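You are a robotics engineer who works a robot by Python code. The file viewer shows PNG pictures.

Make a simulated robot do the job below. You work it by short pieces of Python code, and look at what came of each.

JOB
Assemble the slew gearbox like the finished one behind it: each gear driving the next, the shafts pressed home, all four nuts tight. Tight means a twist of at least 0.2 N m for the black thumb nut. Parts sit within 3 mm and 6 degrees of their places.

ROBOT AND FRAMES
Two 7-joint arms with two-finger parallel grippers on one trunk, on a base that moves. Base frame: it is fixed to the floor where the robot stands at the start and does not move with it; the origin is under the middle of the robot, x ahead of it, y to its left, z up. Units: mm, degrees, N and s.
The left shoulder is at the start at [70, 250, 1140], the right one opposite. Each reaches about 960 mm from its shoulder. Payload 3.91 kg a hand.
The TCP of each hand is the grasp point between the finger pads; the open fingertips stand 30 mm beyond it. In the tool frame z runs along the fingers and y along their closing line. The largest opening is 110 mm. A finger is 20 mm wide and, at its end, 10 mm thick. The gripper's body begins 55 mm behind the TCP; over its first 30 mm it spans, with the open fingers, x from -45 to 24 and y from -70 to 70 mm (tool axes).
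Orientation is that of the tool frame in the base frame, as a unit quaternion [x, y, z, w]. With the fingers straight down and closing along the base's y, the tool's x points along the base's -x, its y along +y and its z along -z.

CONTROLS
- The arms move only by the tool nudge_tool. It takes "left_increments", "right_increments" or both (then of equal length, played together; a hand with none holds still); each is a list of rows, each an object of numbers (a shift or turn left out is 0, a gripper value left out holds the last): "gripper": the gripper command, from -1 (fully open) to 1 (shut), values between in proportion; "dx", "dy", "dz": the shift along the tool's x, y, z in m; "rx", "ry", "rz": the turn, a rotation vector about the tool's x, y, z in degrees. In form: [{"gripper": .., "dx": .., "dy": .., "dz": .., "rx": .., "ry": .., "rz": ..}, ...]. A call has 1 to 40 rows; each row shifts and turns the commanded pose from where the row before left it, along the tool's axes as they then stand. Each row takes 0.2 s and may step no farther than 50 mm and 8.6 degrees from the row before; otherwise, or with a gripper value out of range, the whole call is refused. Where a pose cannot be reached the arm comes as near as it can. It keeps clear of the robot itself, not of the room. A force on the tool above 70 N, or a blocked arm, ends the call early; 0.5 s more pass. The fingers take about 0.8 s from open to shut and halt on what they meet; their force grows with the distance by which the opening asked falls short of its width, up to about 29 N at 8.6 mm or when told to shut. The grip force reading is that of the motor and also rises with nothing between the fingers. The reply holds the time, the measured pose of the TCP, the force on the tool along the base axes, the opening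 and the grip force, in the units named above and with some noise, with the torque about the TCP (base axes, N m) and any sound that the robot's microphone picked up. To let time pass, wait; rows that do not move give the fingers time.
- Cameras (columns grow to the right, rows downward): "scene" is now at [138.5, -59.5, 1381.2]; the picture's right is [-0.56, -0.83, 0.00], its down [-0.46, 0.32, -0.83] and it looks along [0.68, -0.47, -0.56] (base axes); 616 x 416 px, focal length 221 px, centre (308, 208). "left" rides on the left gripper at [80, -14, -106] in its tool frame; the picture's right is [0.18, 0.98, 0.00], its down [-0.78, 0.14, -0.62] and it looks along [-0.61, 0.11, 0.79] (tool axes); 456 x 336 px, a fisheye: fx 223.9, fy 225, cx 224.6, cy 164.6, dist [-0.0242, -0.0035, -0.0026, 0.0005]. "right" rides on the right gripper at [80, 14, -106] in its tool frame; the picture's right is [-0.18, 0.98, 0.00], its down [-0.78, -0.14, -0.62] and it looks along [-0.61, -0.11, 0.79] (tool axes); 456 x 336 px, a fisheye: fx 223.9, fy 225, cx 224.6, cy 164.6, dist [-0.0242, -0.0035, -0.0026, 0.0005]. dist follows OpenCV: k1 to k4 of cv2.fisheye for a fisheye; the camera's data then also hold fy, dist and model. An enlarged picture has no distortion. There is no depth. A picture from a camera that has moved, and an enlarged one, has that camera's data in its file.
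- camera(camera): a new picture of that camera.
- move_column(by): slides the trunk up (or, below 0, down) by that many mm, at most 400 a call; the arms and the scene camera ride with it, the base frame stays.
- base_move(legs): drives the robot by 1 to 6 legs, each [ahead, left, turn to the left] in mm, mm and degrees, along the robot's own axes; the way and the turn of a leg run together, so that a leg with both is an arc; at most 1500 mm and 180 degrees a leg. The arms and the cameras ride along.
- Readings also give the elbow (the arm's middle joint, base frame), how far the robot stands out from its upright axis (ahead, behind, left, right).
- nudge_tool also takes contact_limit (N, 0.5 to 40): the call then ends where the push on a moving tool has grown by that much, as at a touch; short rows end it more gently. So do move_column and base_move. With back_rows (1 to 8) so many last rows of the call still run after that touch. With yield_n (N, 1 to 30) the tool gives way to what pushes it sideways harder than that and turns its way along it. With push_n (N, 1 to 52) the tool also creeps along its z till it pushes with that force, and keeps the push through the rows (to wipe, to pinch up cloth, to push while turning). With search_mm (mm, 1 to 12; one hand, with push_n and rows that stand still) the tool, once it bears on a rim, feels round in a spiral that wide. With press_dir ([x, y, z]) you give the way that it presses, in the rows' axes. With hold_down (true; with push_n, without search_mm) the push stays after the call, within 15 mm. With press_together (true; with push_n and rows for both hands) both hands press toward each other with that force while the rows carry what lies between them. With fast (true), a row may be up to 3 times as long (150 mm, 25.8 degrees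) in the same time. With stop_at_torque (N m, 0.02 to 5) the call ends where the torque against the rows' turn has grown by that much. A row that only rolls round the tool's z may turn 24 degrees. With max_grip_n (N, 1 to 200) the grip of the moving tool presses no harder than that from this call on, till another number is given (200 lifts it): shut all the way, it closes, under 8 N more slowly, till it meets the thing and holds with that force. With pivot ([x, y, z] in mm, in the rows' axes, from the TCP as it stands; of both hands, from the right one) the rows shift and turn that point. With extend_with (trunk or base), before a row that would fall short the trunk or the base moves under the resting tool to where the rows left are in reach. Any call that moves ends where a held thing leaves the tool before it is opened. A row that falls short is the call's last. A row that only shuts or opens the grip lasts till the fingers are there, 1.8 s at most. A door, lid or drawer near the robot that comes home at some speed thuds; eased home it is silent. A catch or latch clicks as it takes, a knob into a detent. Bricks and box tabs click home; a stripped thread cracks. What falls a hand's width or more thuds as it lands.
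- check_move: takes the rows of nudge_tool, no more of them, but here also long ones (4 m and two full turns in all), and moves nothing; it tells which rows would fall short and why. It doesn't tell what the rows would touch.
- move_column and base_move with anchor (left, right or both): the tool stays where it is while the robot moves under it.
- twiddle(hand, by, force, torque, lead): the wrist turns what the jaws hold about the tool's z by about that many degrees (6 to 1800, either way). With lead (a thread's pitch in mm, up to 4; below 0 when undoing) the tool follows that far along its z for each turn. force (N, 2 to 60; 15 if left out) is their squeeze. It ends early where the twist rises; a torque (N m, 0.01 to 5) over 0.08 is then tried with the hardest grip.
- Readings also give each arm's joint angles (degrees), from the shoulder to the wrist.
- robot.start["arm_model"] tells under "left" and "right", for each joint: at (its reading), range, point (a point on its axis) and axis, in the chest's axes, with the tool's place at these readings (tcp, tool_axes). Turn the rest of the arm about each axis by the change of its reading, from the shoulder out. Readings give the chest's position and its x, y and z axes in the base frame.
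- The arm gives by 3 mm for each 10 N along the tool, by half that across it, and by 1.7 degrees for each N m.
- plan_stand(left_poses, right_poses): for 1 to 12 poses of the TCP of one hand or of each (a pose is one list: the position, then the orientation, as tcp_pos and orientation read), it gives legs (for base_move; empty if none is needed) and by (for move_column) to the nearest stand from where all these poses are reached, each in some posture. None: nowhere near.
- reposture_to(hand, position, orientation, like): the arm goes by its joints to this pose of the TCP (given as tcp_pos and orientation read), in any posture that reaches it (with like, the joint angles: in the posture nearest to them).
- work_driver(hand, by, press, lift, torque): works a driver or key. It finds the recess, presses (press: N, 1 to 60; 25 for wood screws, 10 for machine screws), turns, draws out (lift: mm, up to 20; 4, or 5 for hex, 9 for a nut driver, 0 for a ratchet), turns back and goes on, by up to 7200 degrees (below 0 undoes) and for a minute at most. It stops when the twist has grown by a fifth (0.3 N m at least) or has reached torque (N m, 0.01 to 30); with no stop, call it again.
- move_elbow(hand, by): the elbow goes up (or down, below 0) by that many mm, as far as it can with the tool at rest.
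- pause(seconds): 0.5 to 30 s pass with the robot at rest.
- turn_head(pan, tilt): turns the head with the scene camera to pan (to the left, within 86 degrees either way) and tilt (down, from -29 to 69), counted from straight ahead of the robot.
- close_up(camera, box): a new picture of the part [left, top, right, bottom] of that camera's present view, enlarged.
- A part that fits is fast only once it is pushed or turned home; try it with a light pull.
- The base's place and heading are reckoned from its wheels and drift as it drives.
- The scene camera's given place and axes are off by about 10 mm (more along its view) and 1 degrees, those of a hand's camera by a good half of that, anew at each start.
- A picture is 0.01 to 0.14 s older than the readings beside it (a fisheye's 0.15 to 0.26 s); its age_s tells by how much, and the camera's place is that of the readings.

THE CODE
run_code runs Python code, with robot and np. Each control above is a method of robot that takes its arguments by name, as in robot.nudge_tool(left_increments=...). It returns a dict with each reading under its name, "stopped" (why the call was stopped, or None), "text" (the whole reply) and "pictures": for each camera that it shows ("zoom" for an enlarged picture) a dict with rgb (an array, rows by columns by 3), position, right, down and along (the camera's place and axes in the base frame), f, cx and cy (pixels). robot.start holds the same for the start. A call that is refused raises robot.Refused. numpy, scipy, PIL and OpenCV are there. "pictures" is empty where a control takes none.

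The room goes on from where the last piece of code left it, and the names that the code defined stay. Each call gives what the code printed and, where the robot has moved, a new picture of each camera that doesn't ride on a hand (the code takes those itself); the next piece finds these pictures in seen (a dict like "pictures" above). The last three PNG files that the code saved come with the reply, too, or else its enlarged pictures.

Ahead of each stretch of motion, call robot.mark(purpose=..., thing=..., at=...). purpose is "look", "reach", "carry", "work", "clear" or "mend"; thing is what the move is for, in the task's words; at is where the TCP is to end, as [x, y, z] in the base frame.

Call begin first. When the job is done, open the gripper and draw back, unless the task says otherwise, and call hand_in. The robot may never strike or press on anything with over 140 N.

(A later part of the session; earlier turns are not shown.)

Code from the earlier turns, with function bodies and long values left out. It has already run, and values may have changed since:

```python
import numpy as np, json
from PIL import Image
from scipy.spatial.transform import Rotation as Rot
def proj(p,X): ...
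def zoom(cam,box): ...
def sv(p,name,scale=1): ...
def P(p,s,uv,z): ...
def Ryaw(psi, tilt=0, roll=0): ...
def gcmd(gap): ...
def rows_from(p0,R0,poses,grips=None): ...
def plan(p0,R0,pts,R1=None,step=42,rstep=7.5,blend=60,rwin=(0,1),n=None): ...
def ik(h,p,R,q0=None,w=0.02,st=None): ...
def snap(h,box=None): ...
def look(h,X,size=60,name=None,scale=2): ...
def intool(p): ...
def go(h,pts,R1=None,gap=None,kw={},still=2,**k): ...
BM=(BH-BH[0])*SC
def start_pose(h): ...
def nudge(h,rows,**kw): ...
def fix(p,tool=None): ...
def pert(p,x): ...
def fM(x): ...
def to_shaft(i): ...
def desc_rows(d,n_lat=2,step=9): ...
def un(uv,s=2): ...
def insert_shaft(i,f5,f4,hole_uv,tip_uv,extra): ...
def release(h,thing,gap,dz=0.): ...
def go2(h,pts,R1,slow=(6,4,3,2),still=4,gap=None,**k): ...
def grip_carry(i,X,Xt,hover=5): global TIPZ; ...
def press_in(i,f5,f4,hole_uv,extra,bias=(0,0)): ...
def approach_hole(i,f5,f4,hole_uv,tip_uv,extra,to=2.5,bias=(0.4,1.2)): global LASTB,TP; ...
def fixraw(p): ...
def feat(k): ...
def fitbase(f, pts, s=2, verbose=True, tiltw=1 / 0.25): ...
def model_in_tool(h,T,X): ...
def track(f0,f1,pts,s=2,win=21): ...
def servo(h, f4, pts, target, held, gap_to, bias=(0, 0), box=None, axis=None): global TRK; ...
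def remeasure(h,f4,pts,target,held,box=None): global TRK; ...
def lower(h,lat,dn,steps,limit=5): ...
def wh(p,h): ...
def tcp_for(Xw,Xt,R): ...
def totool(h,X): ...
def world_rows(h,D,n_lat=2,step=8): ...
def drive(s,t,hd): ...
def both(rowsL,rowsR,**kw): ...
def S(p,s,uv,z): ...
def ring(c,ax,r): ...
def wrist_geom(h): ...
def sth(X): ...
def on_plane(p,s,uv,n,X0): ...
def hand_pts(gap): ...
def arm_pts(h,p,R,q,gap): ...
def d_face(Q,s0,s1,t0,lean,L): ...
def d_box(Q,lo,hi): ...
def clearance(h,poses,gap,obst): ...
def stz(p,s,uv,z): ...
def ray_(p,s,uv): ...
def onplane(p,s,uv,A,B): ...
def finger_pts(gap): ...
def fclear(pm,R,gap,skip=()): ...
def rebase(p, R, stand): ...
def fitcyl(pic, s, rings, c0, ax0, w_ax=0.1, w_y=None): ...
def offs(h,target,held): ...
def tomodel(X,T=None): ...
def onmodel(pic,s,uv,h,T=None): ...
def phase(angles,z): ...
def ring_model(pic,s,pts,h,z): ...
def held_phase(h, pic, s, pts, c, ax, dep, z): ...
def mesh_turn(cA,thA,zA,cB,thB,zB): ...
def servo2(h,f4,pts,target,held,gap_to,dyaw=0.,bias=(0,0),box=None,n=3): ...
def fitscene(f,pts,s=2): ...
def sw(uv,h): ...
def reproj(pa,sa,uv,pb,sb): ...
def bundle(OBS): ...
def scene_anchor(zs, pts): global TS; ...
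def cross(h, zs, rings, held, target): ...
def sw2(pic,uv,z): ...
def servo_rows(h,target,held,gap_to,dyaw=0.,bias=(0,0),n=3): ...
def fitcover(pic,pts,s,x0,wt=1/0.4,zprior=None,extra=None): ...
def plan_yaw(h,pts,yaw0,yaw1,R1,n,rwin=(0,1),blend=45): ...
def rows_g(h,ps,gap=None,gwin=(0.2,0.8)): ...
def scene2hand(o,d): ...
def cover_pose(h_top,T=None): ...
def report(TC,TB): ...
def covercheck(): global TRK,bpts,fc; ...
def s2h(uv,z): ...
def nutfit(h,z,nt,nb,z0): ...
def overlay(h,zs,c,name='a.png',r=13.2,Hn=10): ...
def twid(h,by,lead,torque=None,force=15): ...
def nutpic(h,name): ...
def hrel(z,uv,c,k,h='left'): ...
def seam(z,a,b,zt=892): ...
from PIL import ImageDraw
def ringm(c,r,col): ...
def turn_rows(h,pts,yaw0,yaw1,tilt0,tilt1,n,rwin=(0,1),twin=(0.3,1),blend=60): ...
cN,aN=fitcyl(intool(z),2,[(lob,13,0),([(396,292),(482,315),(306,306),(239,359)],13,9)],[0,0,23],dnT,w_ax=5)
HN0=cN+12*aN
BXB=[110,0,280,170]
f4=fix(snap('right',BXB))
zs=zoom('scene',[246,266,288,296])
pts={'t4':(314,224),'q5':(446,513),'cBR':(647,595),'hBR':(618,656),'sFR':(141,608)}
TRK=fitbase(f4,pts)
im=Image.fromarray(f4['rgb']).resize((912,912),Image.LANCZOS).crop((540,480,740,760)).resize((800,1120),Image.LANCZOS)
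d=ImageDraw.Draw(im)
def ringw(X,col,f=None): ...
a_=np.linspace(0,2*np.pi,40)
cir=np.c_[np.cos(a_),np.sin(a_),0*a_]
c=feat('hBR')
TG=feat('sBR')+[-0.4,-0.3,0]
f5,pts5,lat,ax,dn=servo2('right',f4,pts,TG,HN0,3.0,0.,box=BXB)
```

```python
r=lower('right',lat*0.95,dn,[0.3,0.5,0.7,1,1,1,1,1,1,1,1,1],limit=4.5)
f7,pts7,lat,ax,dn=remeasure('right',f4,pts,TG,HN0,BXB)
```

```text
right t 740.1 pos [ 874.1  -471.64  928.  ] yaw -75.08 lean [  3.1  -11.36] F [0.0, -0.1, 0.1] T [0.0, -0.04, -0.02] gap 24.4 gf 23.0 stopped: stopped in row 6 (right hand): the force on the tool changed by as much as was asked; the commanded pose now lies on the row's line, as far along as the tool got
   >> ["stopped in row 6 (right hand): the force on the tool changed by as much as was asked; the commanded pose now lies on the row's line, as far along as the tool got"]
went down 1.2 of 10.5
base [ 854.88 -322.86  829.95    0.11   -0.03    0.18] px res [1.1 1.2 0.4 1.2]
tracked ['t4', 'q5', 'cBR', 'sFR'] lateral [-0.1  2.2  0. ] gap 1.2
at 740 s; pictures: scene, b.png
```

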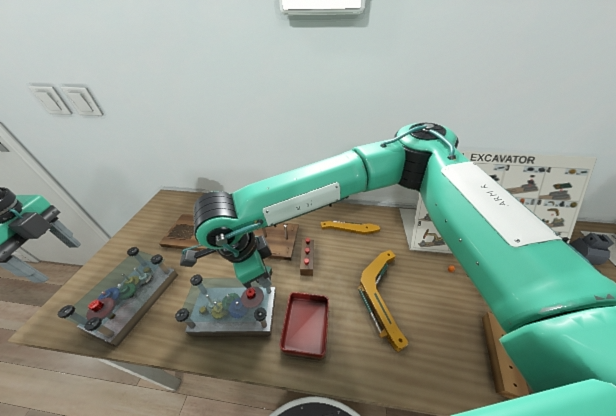

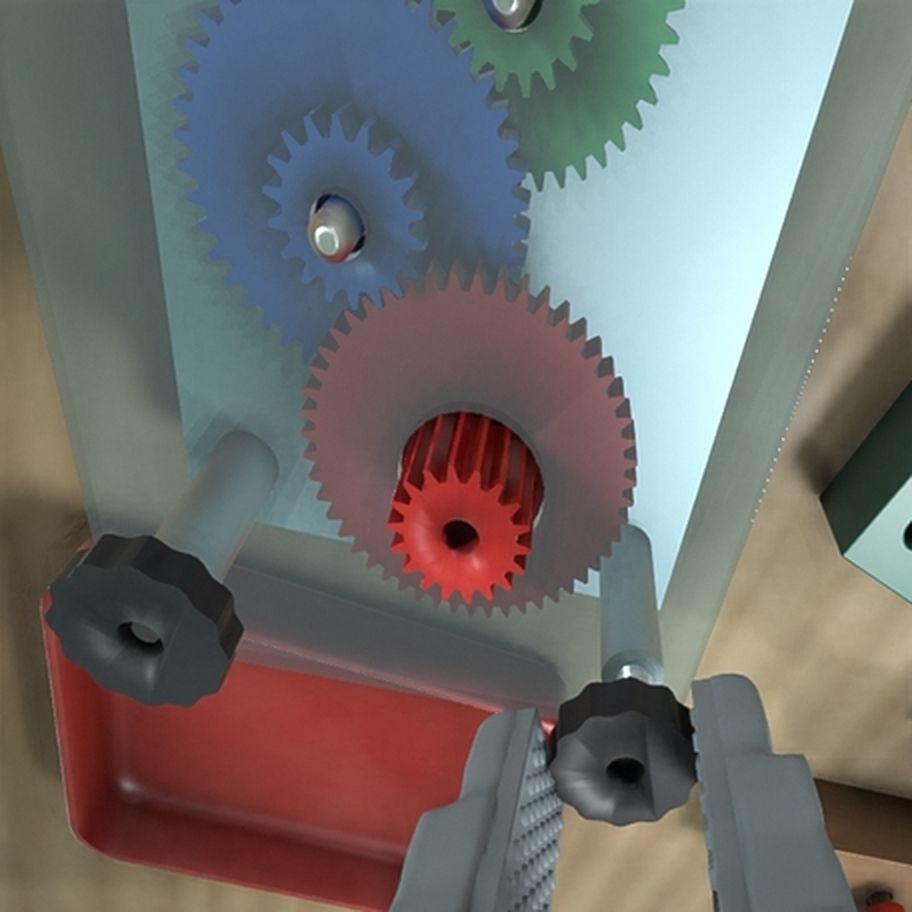

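```python
v=lat*0.8
nudge('right',[dict(dx=float(v[0]/1000),dy=float(v[1]/1000),dz=float(v[2]/1000))]+[{}]*3)
f7,pts7,lat,ax,dn=remeasure('right',f4,pts,TG,HN0,BXB)
```

```text
right t 741.0 pos [ 875.78 -472.14  927.4 ] yaw -75.09 lean [  3.09 -11.34] F [0.1, -0.3, -0.3] T [-0.01, -0.02, -0.01] gap 24.4 gf 23.3 stopped: None
   innov [-0.1 -1.7 -1.2] [0.01, 0.05, 0.03]
   meanF [0.22, 0.52, 0.01]
base [ 855.09 -323.17  828.81    0.06   -0.15    0.2 ] px res [1.  1.2 0.2 1.3]
tracked ['t4', 'q5', 'cBR', 'sFR'] lateral [ 0.5  0.8 -0.1] gap 1.5
at 741 s; pictures: scene, b.png
```

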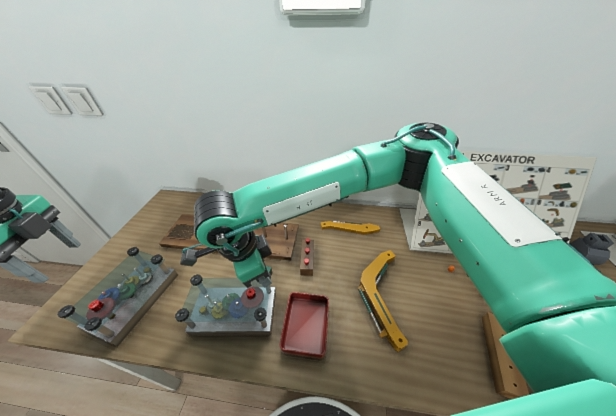

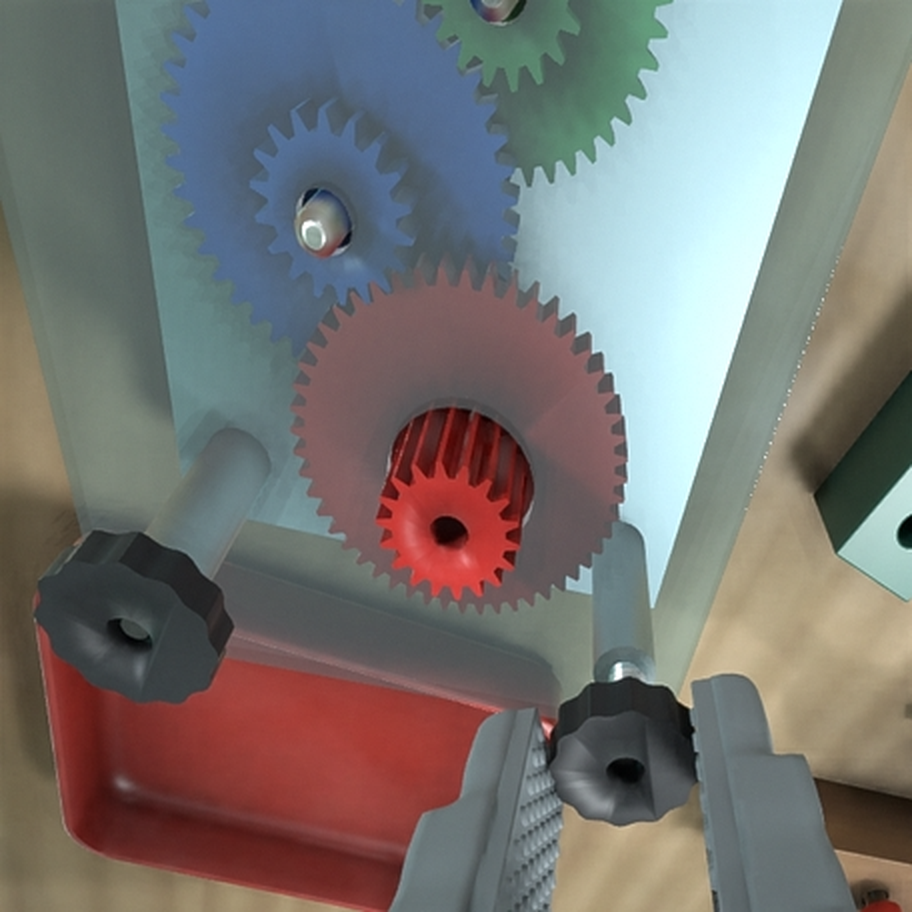

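```python
r=lower('right',lat*0.85,dn,[0.2,0.4,0.7,1,1,1,1,1,1,1,1],limit=5)
f7,pts7,lat,ax,dn=remeasure('right',f4,pts,TG,HN0,BXB)
```

```text
right t 743.4 pos [ 876.69 -471.94  920.63] yaw -75.06 lean [  2.97 -11.34] F [-2.3, -0.2, -0.5] T [-0.03, 0.06, 0.0] gap 24.4 gf 23.2 stopped: stopped in row 10 (right hand): the force on the tool changed by as much as was asked; the commanded pose now lies on the row's line, as far along as the tool got
   >> ["stopped in row 10 (right hand): the force on the tool changed by as much as was asked; the commanded pose now lies on the row's line, as far along as the tool got"]
went down 6.8 of 9.3
base [ 854.68 -323.69  828.28    0.24   -0.21    0.32] px res [0.6 0.9 0.4 1.2]
tracked ['t4', 'q5', 'cBR', 'sFR'] lateral [ 0.1 -0.1 -0. ] gap -4.9
at 743 s; pictures: scene, b.png
```

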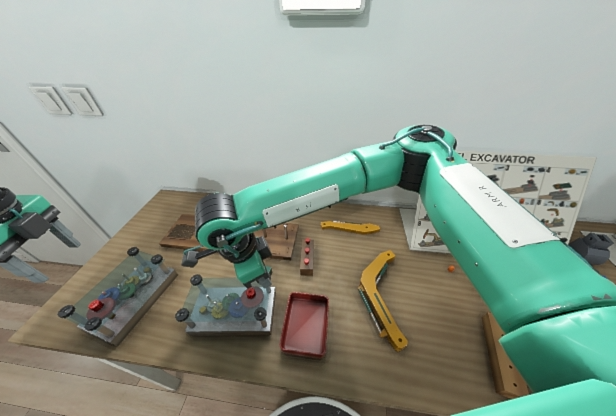

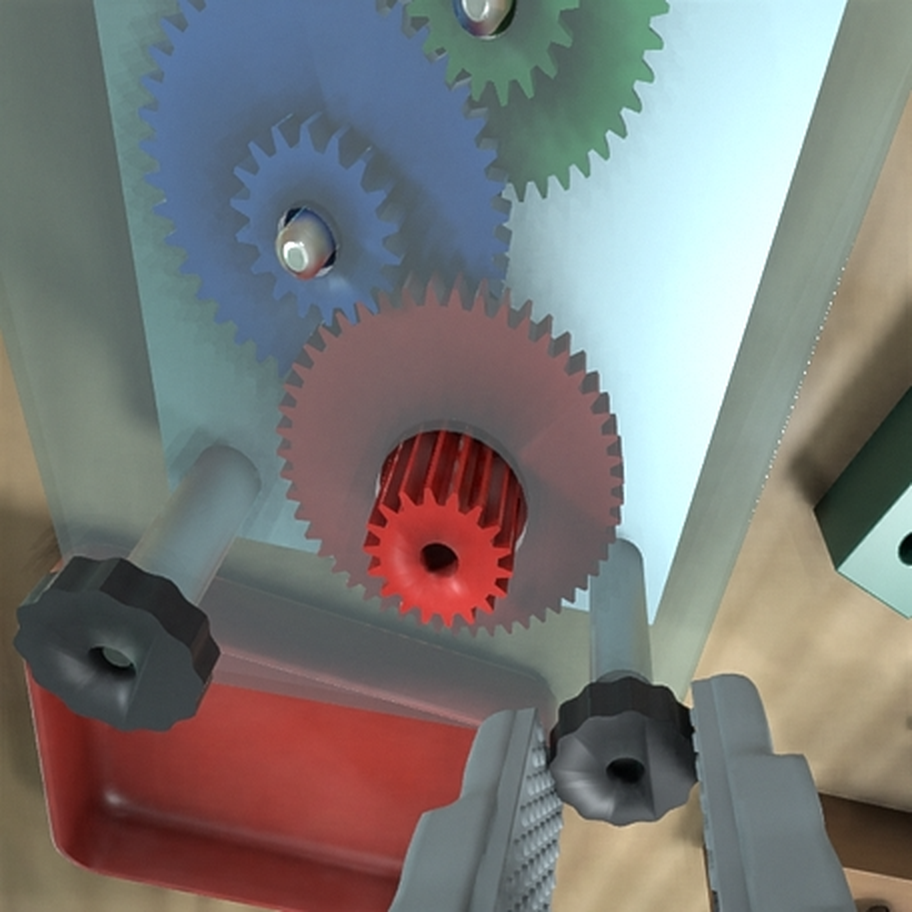

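```python
p,R=start_pose('right'); NTw=p+R.apply(cN); print(NTw)
Rv=TRK[0]*Rot.from_euler('z',0)  # base frame
R1=Ryaw(-75,0); p1=tcp_for(NTw+[-0.2,0,0],np.array([0.2,0,20.3]),R1); print(p1)
robot.mark(purpose='work',thing='last thumb nut on the back right stud',at=[float(v) for v in p1])
ps=plan(p,R,[p1],R1,n=4)
nudge('right',[dict(gripper=gcmd(32)),{}]+rows_from(p,R,ps)+[{}]*3,max_grip_n=200)
z=nutpic('right','a.png')
```

```text
[ 878.3 -478.3  897.8]
[ 878.2 -478.5  918.1]
right t 745.6 pos [ 878.69 -478.3   918.41] yaw -75.08 lean [ 0.03 -0.04] F [-1.0, -0.5, 1.0] T [0.03, 0.0, 0.0] gap 32.5 gf 0.0 stopped: None
   innov [1.  0.4 0.7] [-0.06, -0.14, 0.24]
   meanF [-0.22, -0.06, 0.1]
at 746 s; pictures: scene, a.png
```

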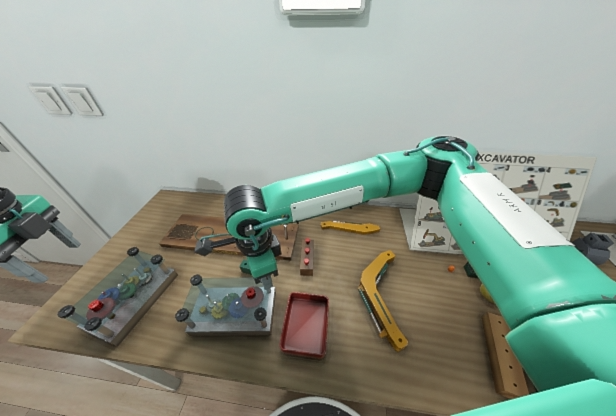

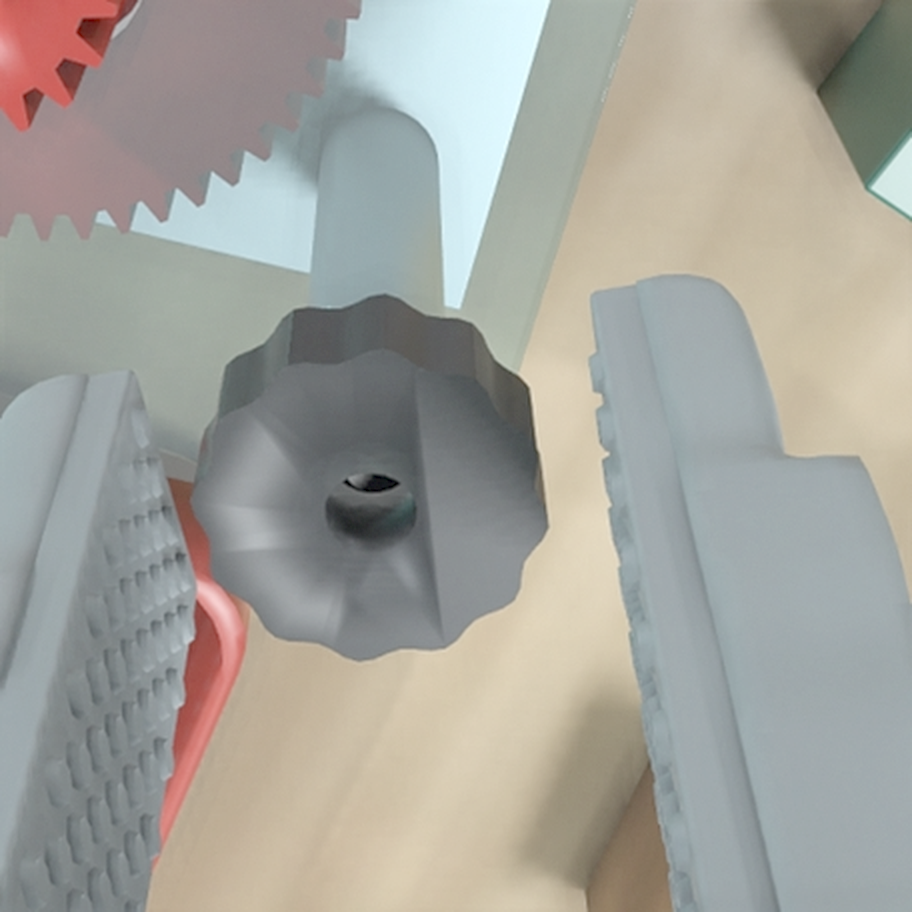

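```python
lob=[(385,349),(468,373),(530,436),(548,518),(519,595),(446,648),(358,661),(275,636),(214,574),(193,496),(217,419),(294,363)]
c,a=fitcyl(intool(z),2,[(lob,13,0),([(385,295),(470,320),(296,308),(228,363),(528,381)],13,9)],[0,0,21],[0,0,1],w_ax=5)
print(np.linalg.norm(feat('sBR')[:2]-BM[5]))
print(P(z,2,(25,128),TRK[1][2]+66)-start_pose('right')[0], np.linalg.norm((P(z,2,(25,128),894.4)-start_pose('right')[0])[:2]),np.linalg.norm((P(z,2,(66,106),894.4)-start_pose('right')[0])[:2]))
```

```text
top [-0.0, -0.87, 20.51] axis [-0.002, 0.003, 1.0] dtilt [-0.2 -0.1] rms mm 0.087
44.671390663132314
[-25.4  24.7 -24.1] 35.3827612901371 34.74296179861511
at 746 s; pictures: none, as the robot has not moved
```

```python
r=twid('right',1800,1.0,torque=0.32,force=15)
z=nutpic('right','a.png')
```

```text
right t 811.4 pos [ 878.41 -478.88  916.12] yaw 124.83 lean [-0.22 -0.03] F [0.4, 0.7, 0.4] T [-0.02, -0.03, 0.01] gap 38.4 gf 0.1 stopped: None
   >> ['fingers rolled: 1240.0', 'strokes: 8'] [74.8, 13.8, -80.3, 111.9, -101.7, 100.8, 150.9]
at 811 s; pictures: scene, a.png
```

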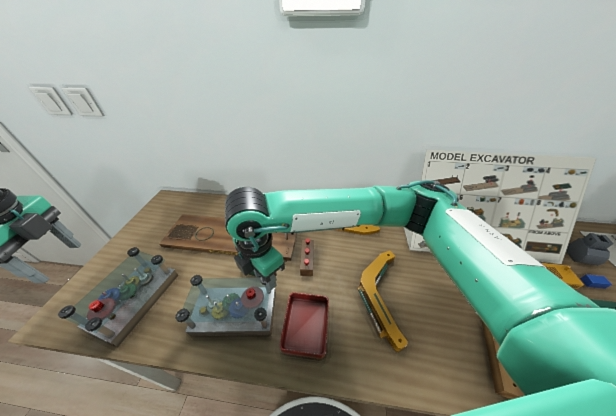

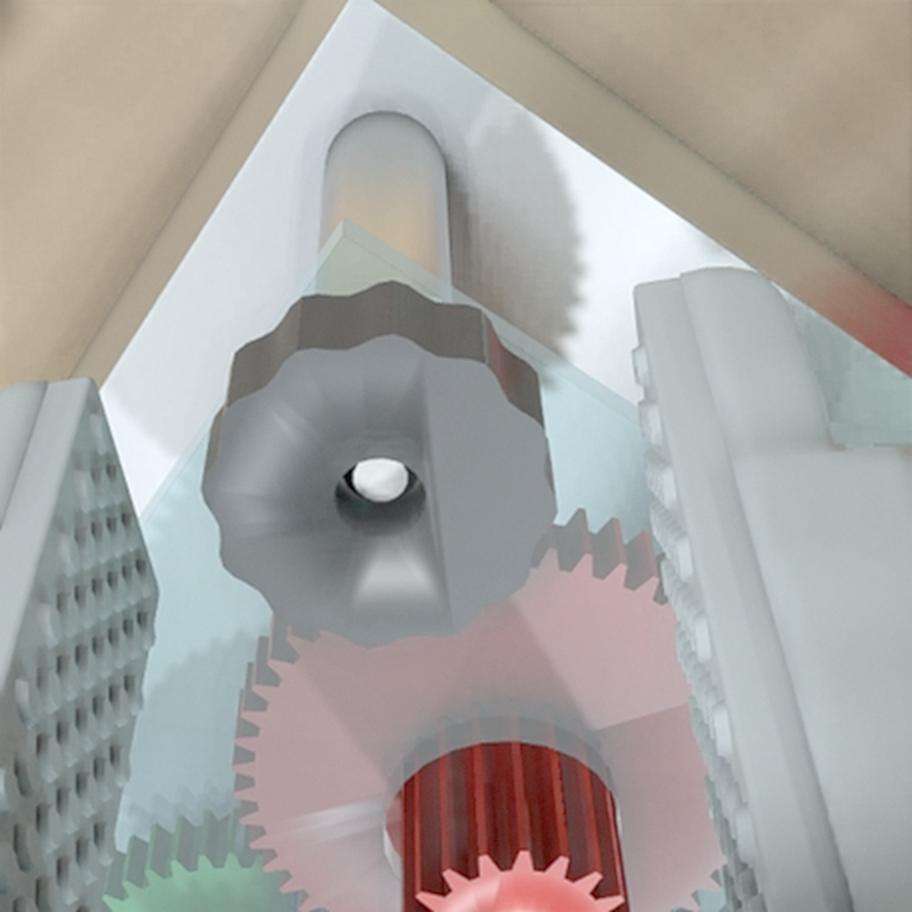

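```python
r=twid('right',900,1.0,torque=0.32,force=30)
z=nutpic('right','a.png')
```

```text
right t 844.5 pos [ 878.9  -478.85  915.94] yaw -127.44 lean [-0.81 -0.66] F [0.2, 0.1, 0.1] T [0.03, -0.01, 0.01] gap 38.3 gf 0.0 stopped: the twist at the wrist rose to the torque asked for
   >> ['fingers rolled: 234.0', 'strokes: 4', 'stopped: the twist at the wrist rose to the torque asked for'] [80.1, 14.2, -85.4, 111.3, -97.5, 95.9, 43.9]
at 845 s; pictures: scene, a.png
```

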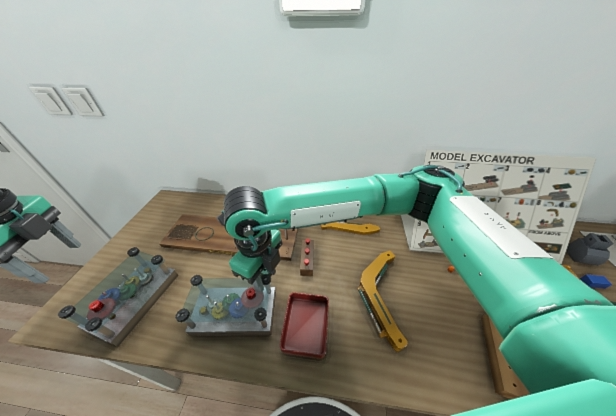

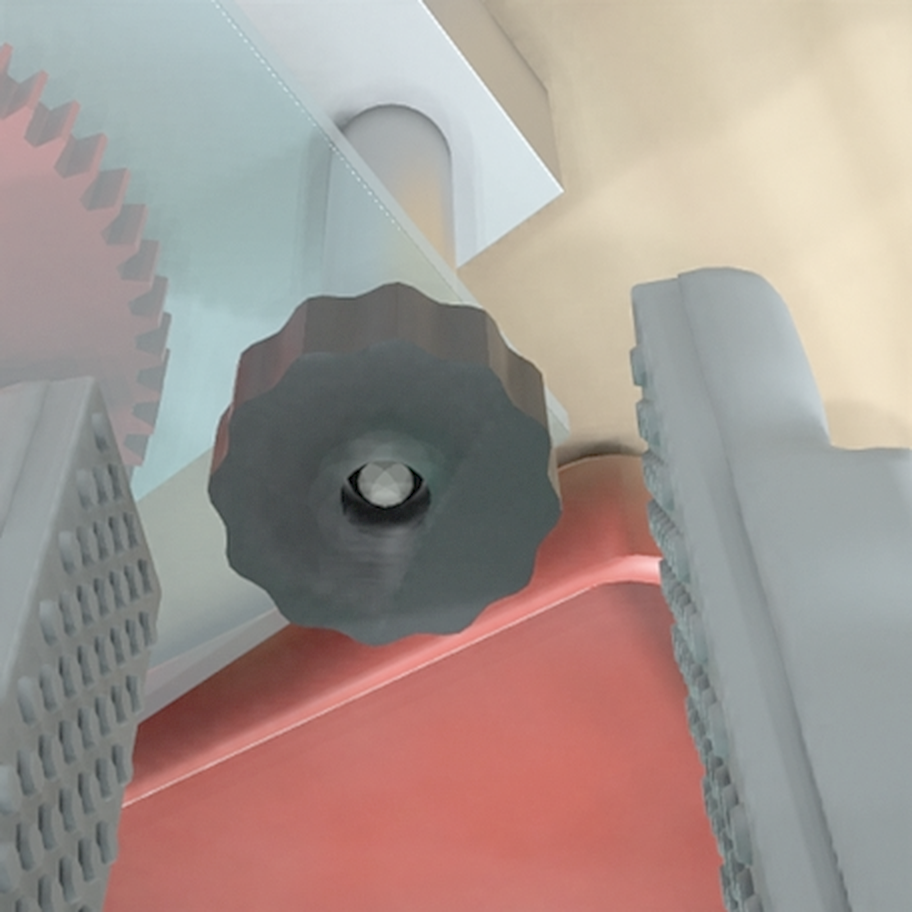

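```python
nudge('right',[dict(gripper=1),{}])
r=nudge('right',[dict(rz=1.5)]*4+[{}]*2)
print([l for l in r['text'].split('\n') if 'right' in l and ('torque' in l or 'force' in l or 'joint' in l)])
z=nutpic('right','a.png')
```

```text
right t 845.3 pos [ 878.94 -478.95  915.96] yaw -127.41 lean [-0.83 -0.69] F [0.9, -1.0, -0.3] T [-0.03, -0.07, -0.02] gap 24.2 gf 29.0 stopped: None
   innov [ 0.1 -0.2  0.1] [0.0, -0.1, -0.08]
   meanF [0.48, -0.45, -0.25]
right t 846.6 pos [ 879.06 -478.95  916.  ] yaw -133.25 lean [-0.81 -0.61] F [-2.2, 0.8, -0.4] T [0.17, 0.21, 0.16] gap 24.3 gf 28.5 stopped: None
   innov [ 0.2 -0.   0.1] [0.12, 0.19, -0.48]
   meanF [-1.99, 0.55, 0.14]
['right_force: [-2.2, 0.8, -0.4]', 'right_mean force: [-1.99, 0.55, 0.14]', 'right_torque: [0.17, 0.21, 0.16]', 'right_gripper_force: 28.5', 'right_joint angles: [79.8, 14.3, -85.1, 111.4, -97.7, 96.0, 49.3]', "right joints allow a turn about the tool's z of: [120.0, -220.0]"]
at 847 s; pictures: scene, a.png
```

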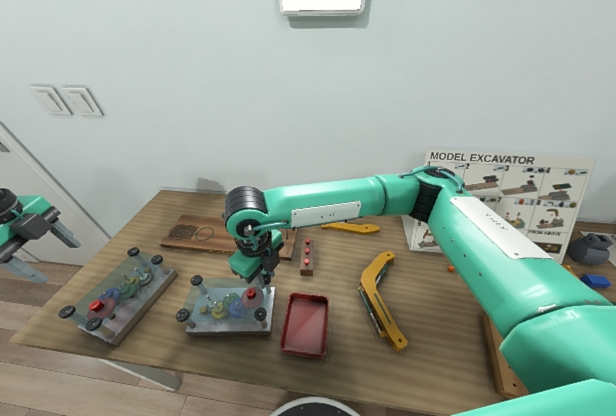

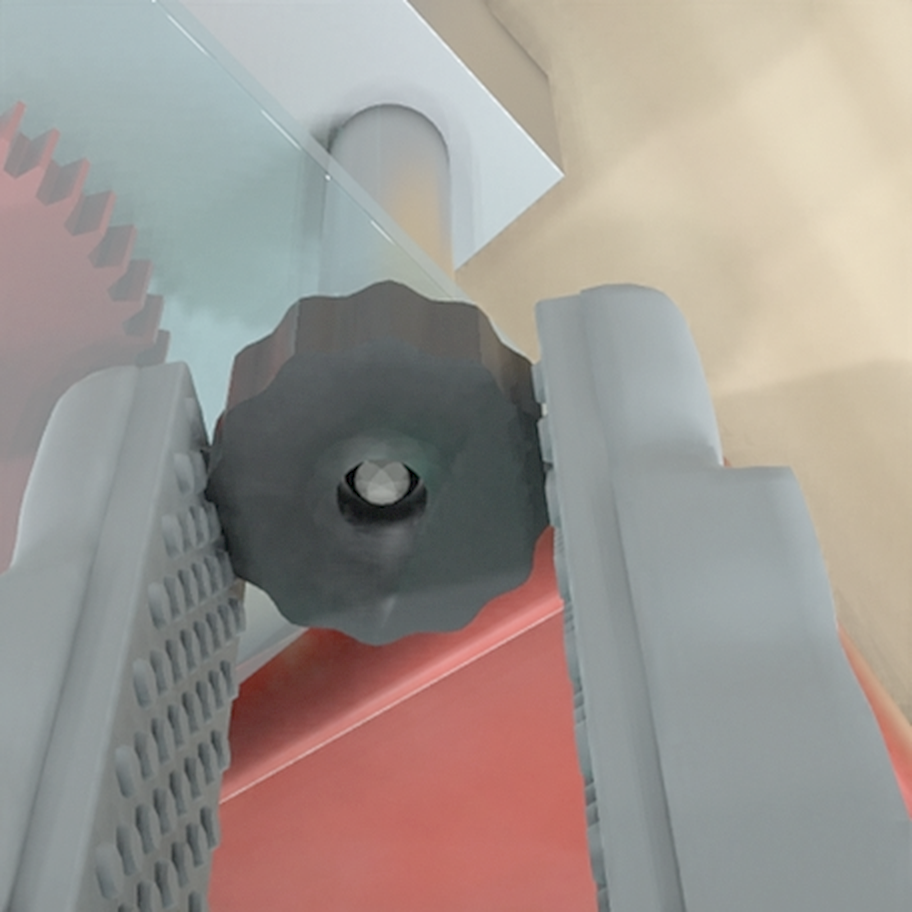

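```python
r=nudge('right',[dict(rz=1.5)]*14+[{}]*2)
print([l for l in r['text'].split('\n') if 'right' in l and ('torque' in l or 'force' in l or 'joint' in l)])
z=nutpic('right','a.png')
```

```text
right t 849.9 pos [ 879.08 -478.51  915.77] yaw -154.15 lean [-0.87 -0.53] F [-2.3, -2.1, 2.4] T [-0.06, 0.05, 0.25] gap 24.3 gf 29.1 stopped: None
   innov [ 0.   0.9 -0.5] [0.28, -0.06, -0.29]
   meanF [-2.47, -2.48, 2.63]
['right_force: [-2.3, -2.1, 2.4]', 'right_mean force: [-2.47, -2.48, 2.63]', 'right_torque: [-0.06, 0.05, 0.25]', 'right_gripper_force: 29.1', 'right_joint angles: [78.9, 14.1, -84.3, 111.2, -98.2, 97.0, 70.1]', "right joints allow a turn about the tool's z of: [100.0, -240.0]"]
at 850 s; pictures: scene, a.png
```

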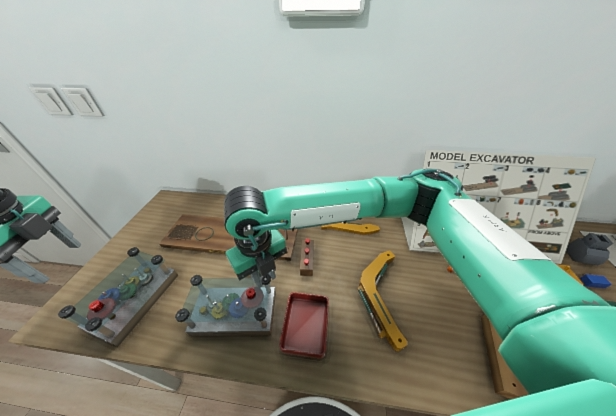

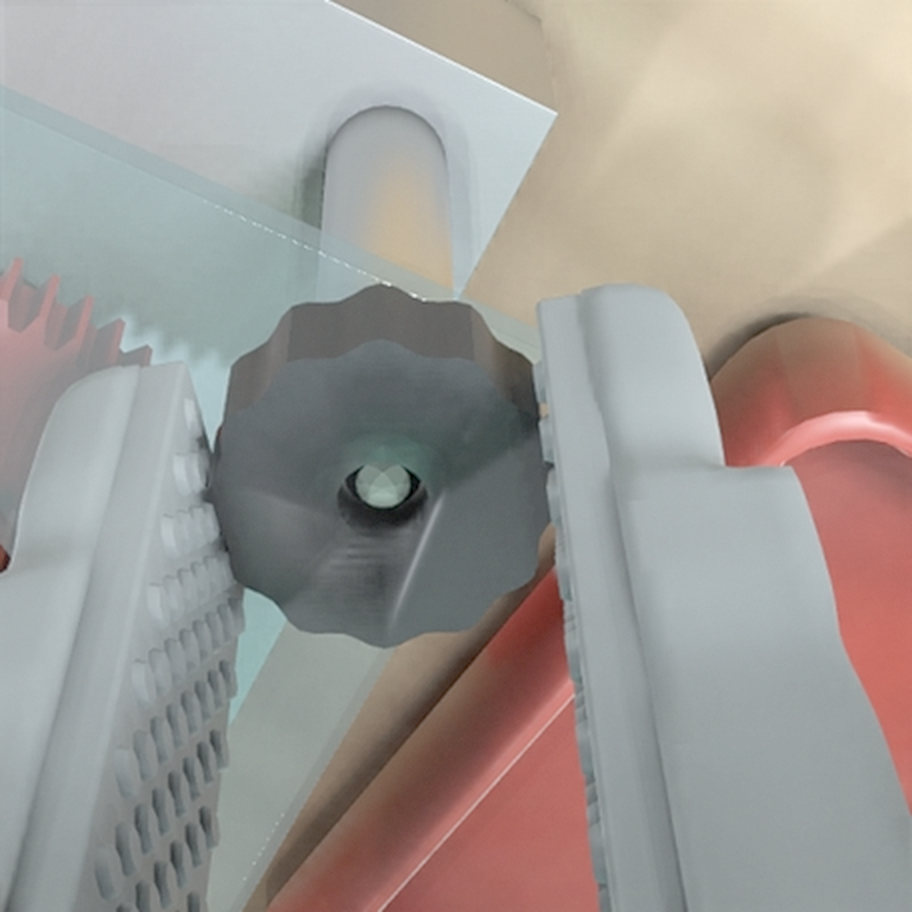

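```python
r=nudge('right',[dict(rz=1.0)]*12+[{}]*2)
print([l for l in r['text'].split('\n') if 'right' in l and ('torque' in l or 'force' in l or 'joint' in l)])
z=nutpic('right','a.png')
```

```text
right t 852.8 pos [ 879.31 -478.69  915.97] yaw -166.14 lean [-0.86 -0.55] F [0.6, -0.6, -0.1] T [0.03, 0.01, 0.18] gap 24.9 gf 29.7 stopped: None
   innov [ 0.5 -0.4  0.4] [-0.07, 0.03, -0.04]
   meanF [0.32, -0.81, -0.12]
['right_force: [0.6, -0.6, -0.1]', 'right_mean force: [0.32, -0.81, -0.12]', 'right_torque: [0.03, 0.01, 0.18]', 'right_gripper_force: 29.7', 'right_joint angles: [78.4, 14.0, -83.8, 111.2, -98.6, 97.6, 82.1]', "right joints allow a turn about the tool's z of: [90.0, -250.0]"]
at 853 s; pictures: scene, a.png
```

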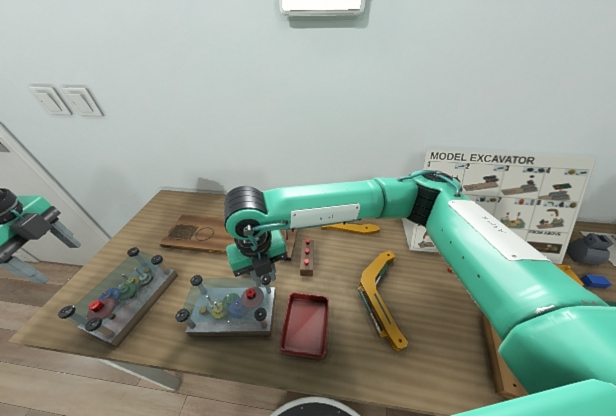

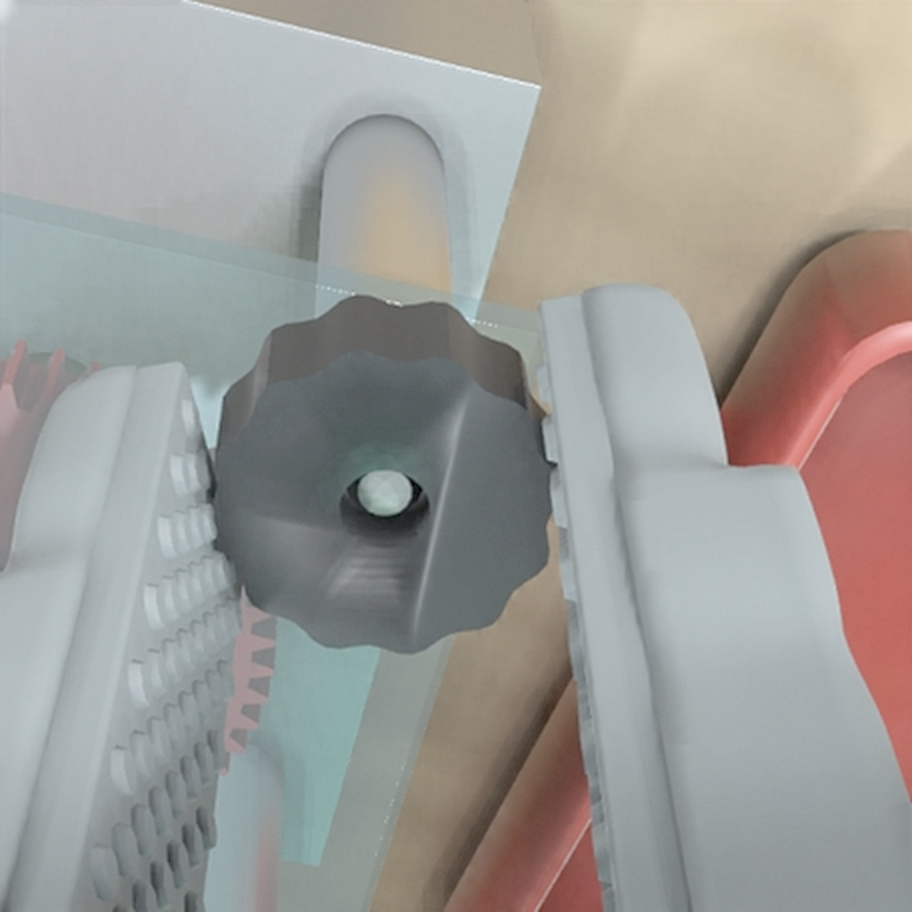

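```python
sBLw=TRK[0].apply(feat('sBL'))+TRK[1]; print(sBLw)
sc=robot.camera(camera='scene')['pictures']['scene']; u=proj(sc,sBLw[None])[0]; print(u)
zs=zoom('scene',[u[0]-21,u[1]-14,u[0]+21,u[1]+14]); sv(zs,'a.png',1.5)
f=fix(snap('right')); sv(f,'b.png',2); print(proj(f,sBLw[None]))
```

```text
[ 905.2 -315.3  889.9]
[194.  280.9]
[[ 23.1 102.4]]
at 853 s; pictures: a.png, b.png
```

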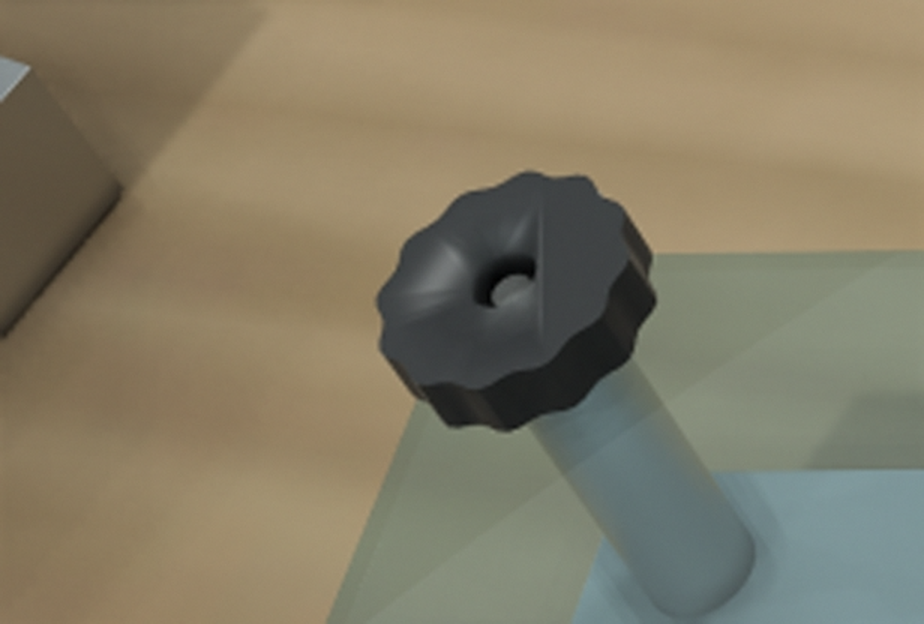

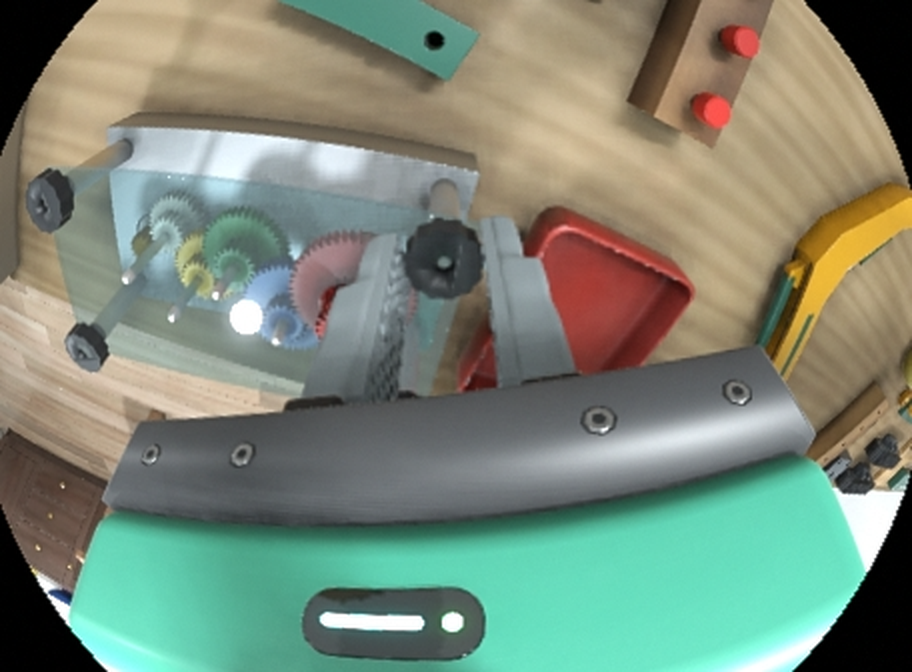

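```python
lob=[(531,171),(586,176),(621,208),(627,255),(603,311),(548,365),(477,387),(420,383),(380,347),(377,301),(408,240),(467,193)]
X=np.array([P(zs,1.5,uv,892) for uv in lob]); c=X.mean(0); an=np.degrees(np.arctan2(X[:,1]-c[1],X[:,0]-c[0]))
phB=np.degrees(np.angle(np.mean(np.exp(1j*np.radians(an)*12))))/12; print(c,np.round(np.linalg.norm(X-c,axis=1),1),np.round(an%30,1),phB)
yaws=[phB+15+30*k for k in range(-7,-2)]; print(yaws)
for y in yaws:
    q,e=ik('right',sBLw+[0,0,23],Ryaw(y)); print(round(y),np.round(q),round(e,1))
```

```text
[ 907.1 -320.   892. ] [12.9 12.9 12.7 12.6 12.7 13.3 12.9 13.  13.  12.9 12.8 12.8] [28.2  0.2  0.7  2.1  1.7 29.6 28.5  0.8 28.9  2.7 29.9 27.9] 0.10619169577113725
[np.float64(-194.89380830422886), np.float64(-164.89380830422886), np.float64(-134.89380830422886), np.float64(-104.89380830422886), np.float64(-74.89380830422886)]
-195 [  78.   -9.  -84.   84. -102.   96.  106.] 0.0
-165 [  80.   -9.  -85.   84. -101.   95.   77.] 0.0
-135 [  81.   -9.  -86.   84. -100.   94.   47.] 0.0
-105 [ 82.  -8. -87.  84. -99.  93.  17.] 0.0
-75 [ 82.  -8. -88.  84. -98.  92. -13.] 0.0
at 853 s; pictures: none, as the robot has not moved
```

```python
release('right','thumb nut on the back right stud',37)
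p0=start_pose('right')[0]; R1=Ryaw(-165); ph=np.r_[sBLw[:2],930.]
robot.mark(purpose='reach',thing='thumb nut on the back left stud',at=[float(sBLw[0]),float(sBLw[1]),913.5])
r=go('right',[p0+[0,0,40],np.r_[ph[:2],956],ph],R1,still=4,blend=25,step=30)
z=look('right',(sBLw+[0,0,2])[None],size=90,name='a.png')
im=Image.open('a.png'); Image.fromarray((255*(np.array(im)/255.)**0.6).astype(np.uint8)).save('a.png')
```

```text
right t 853.4 pos [ 879.5  -478.38  916.07] yaw -166.30 lean [-0.88 -0.58] F [-0.3, 0.0, -0.7] T [0.02, -0.03, 0.0] gap 36.6 gf 0.0 stopped: None
   innov [0.4 0.6 0.2] [-0.06, -0.08, 0.46]
   meanF [-0.18, -0.48, -0.63]
right t 856.3 pos [ 904.94 -314.61  929.28] yaw -165.03 lean [ 0.15 -0.  ] F [-0.4, 0.3, -0.3] T [0.0, 0.0, 0.0] gap 36.6 gf 0.1 stopped: None
   innov [-0.5  1.5 -1.4] [-0.12, 0.43, 0.08]
   meanF [-0.03, -0.05, -0.23]
at 856 s; pictures: scene, a.png
```

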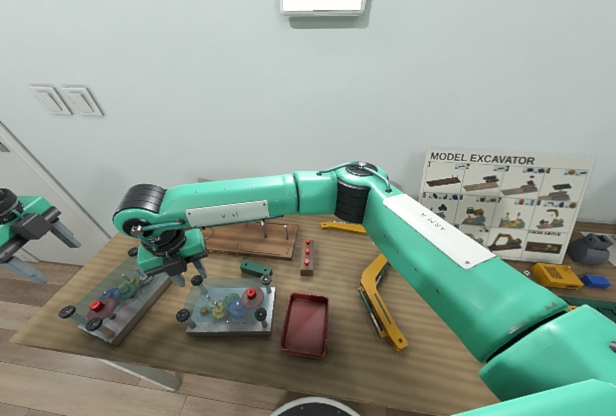

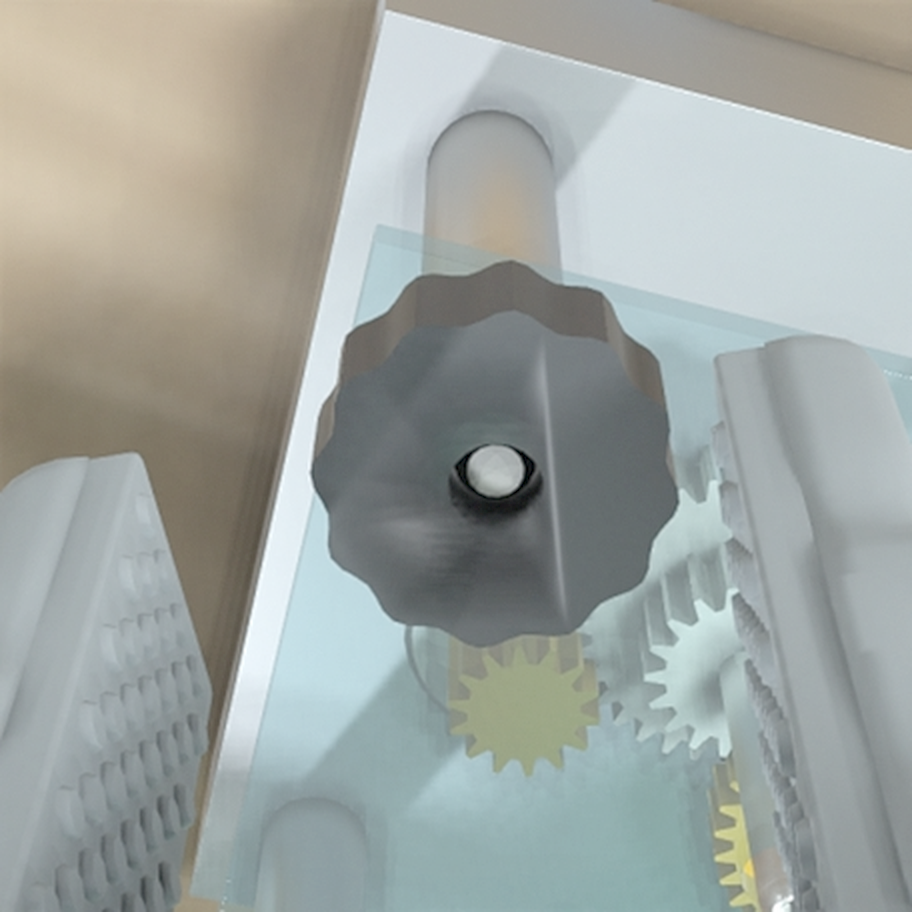

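```python
lob=[(510,310),(598,336),(661,403),(679,488),(653,570),(579,630),(487,647),(397,622),(332,555),(311,473),(337,388),(415,325)]
c,a=fitcyl(intool(z),2,[(lob,13,0),([(510,261),(598,288),(418,277),(346,336),(658,358)],13,9)],[0,0,36],[0,0,1],w_ax=5)
p,R=start_pose('right'); D=R.apply(c-np.array([0.2,0,21.])); print('world top',p+R.apply(c),D)
nudge('right',world_rows('right',D,step=6)+[{}]*3)
z=nutpic('right','a.png')
```

```text
top [0.59, 3.39, 34.68] axis [-0.009, 0.004, 1.0] dtilt [-0.2 -0.5] rms mm 0.085
world top [ 906.5 -317.7  894.6] [  1.3  -3.2 -13.7]
right t 857.8 pos [ 906.83 -317.84  915.18] yaw -165.07 lean [ 0.26 -0.01] F [-0.5, 0.2, -0.7] T [-0.04, 0.01, 0.01] gap 36.6 gf 0.1 stopped: None
   innov [ 1.2 -0.1 -0.8] [-0.11, 0.27, 0.13]
   meanF [-0.17, 0.21, 0.33]
at 858 s; pictures: scene, a.png
```

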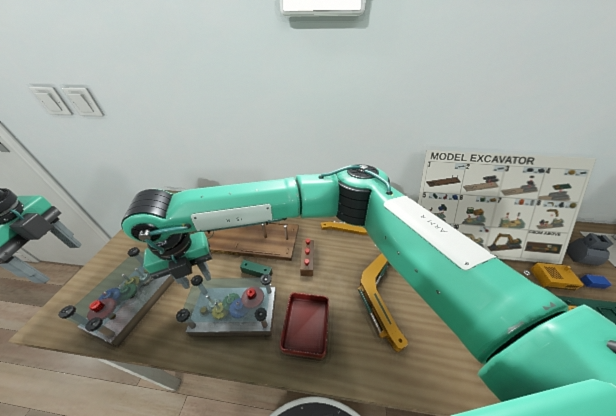

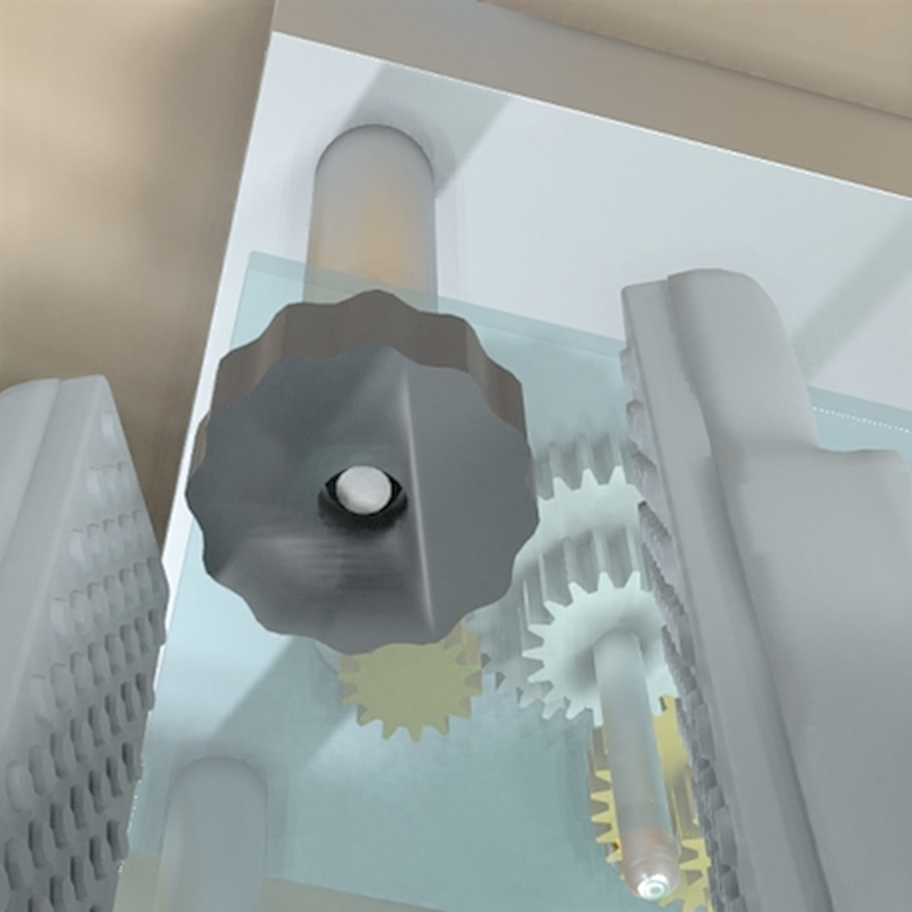

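```python
robot.mark(purpose='work',thing='thumb nut on the back left stud',at=[906.5,-316.5,915.2])
nudge('right',[dict(dy=-0.0013,gripper=gcmd(30)),dict(gripper=1),{}])
r=nudge('right',[dict(rz=1.5)]*4+[{}]*2)
print([l for l in r['text'].split('\n') if 'right' in l and ('torque' in l or 'force' in l or 'joint' in l)])
z=nutpic('right','a.png')
```

```text
right t 859.2 pos [ 906.5  -316.57  915.17] yaw -165.11 lean [ 0.29 -0.  ] F [-0.5, -0.5, -2.7] T [0.07, 0.0, 0.05] gap 24.4 gf 28.8 stopped: None
   innov [ 0.  0. -0.] [0.01, 0.09, 0.12]
   meanF [-0.05, 0.66, 0.09]
right t 860.5 pos [ 906.58 -316.78  915.4 ] yaw -170.98 lean [ 0.25 -0.09] F [-1.2, -0.3, -3.4] T [-0.05, 0.0, 0.17] gap 24.5 gf 29.3 stopped: None
   innov [ 0.1 -0.4  0.5] [-0.22, -0.15, -0.37]
   meanF [0.04, -0.26, -2.83]
['right_force: [-1.2, -0.3, -3.4]', 'right_mean force: [0.04, -0.26, -2.83]', 'right_torque: [-0.05, 0.0, 0.17]', 'right_gripper_force: 29.3', 'right_joint angles: [82.8, -8.4, -87.8, 84.9, -97.8, 92.7, 83.8]', "right joints allow a turn about the tool's z of: [90.0, -250.0]"]
at 861 s; pictures: scene, a.png
```

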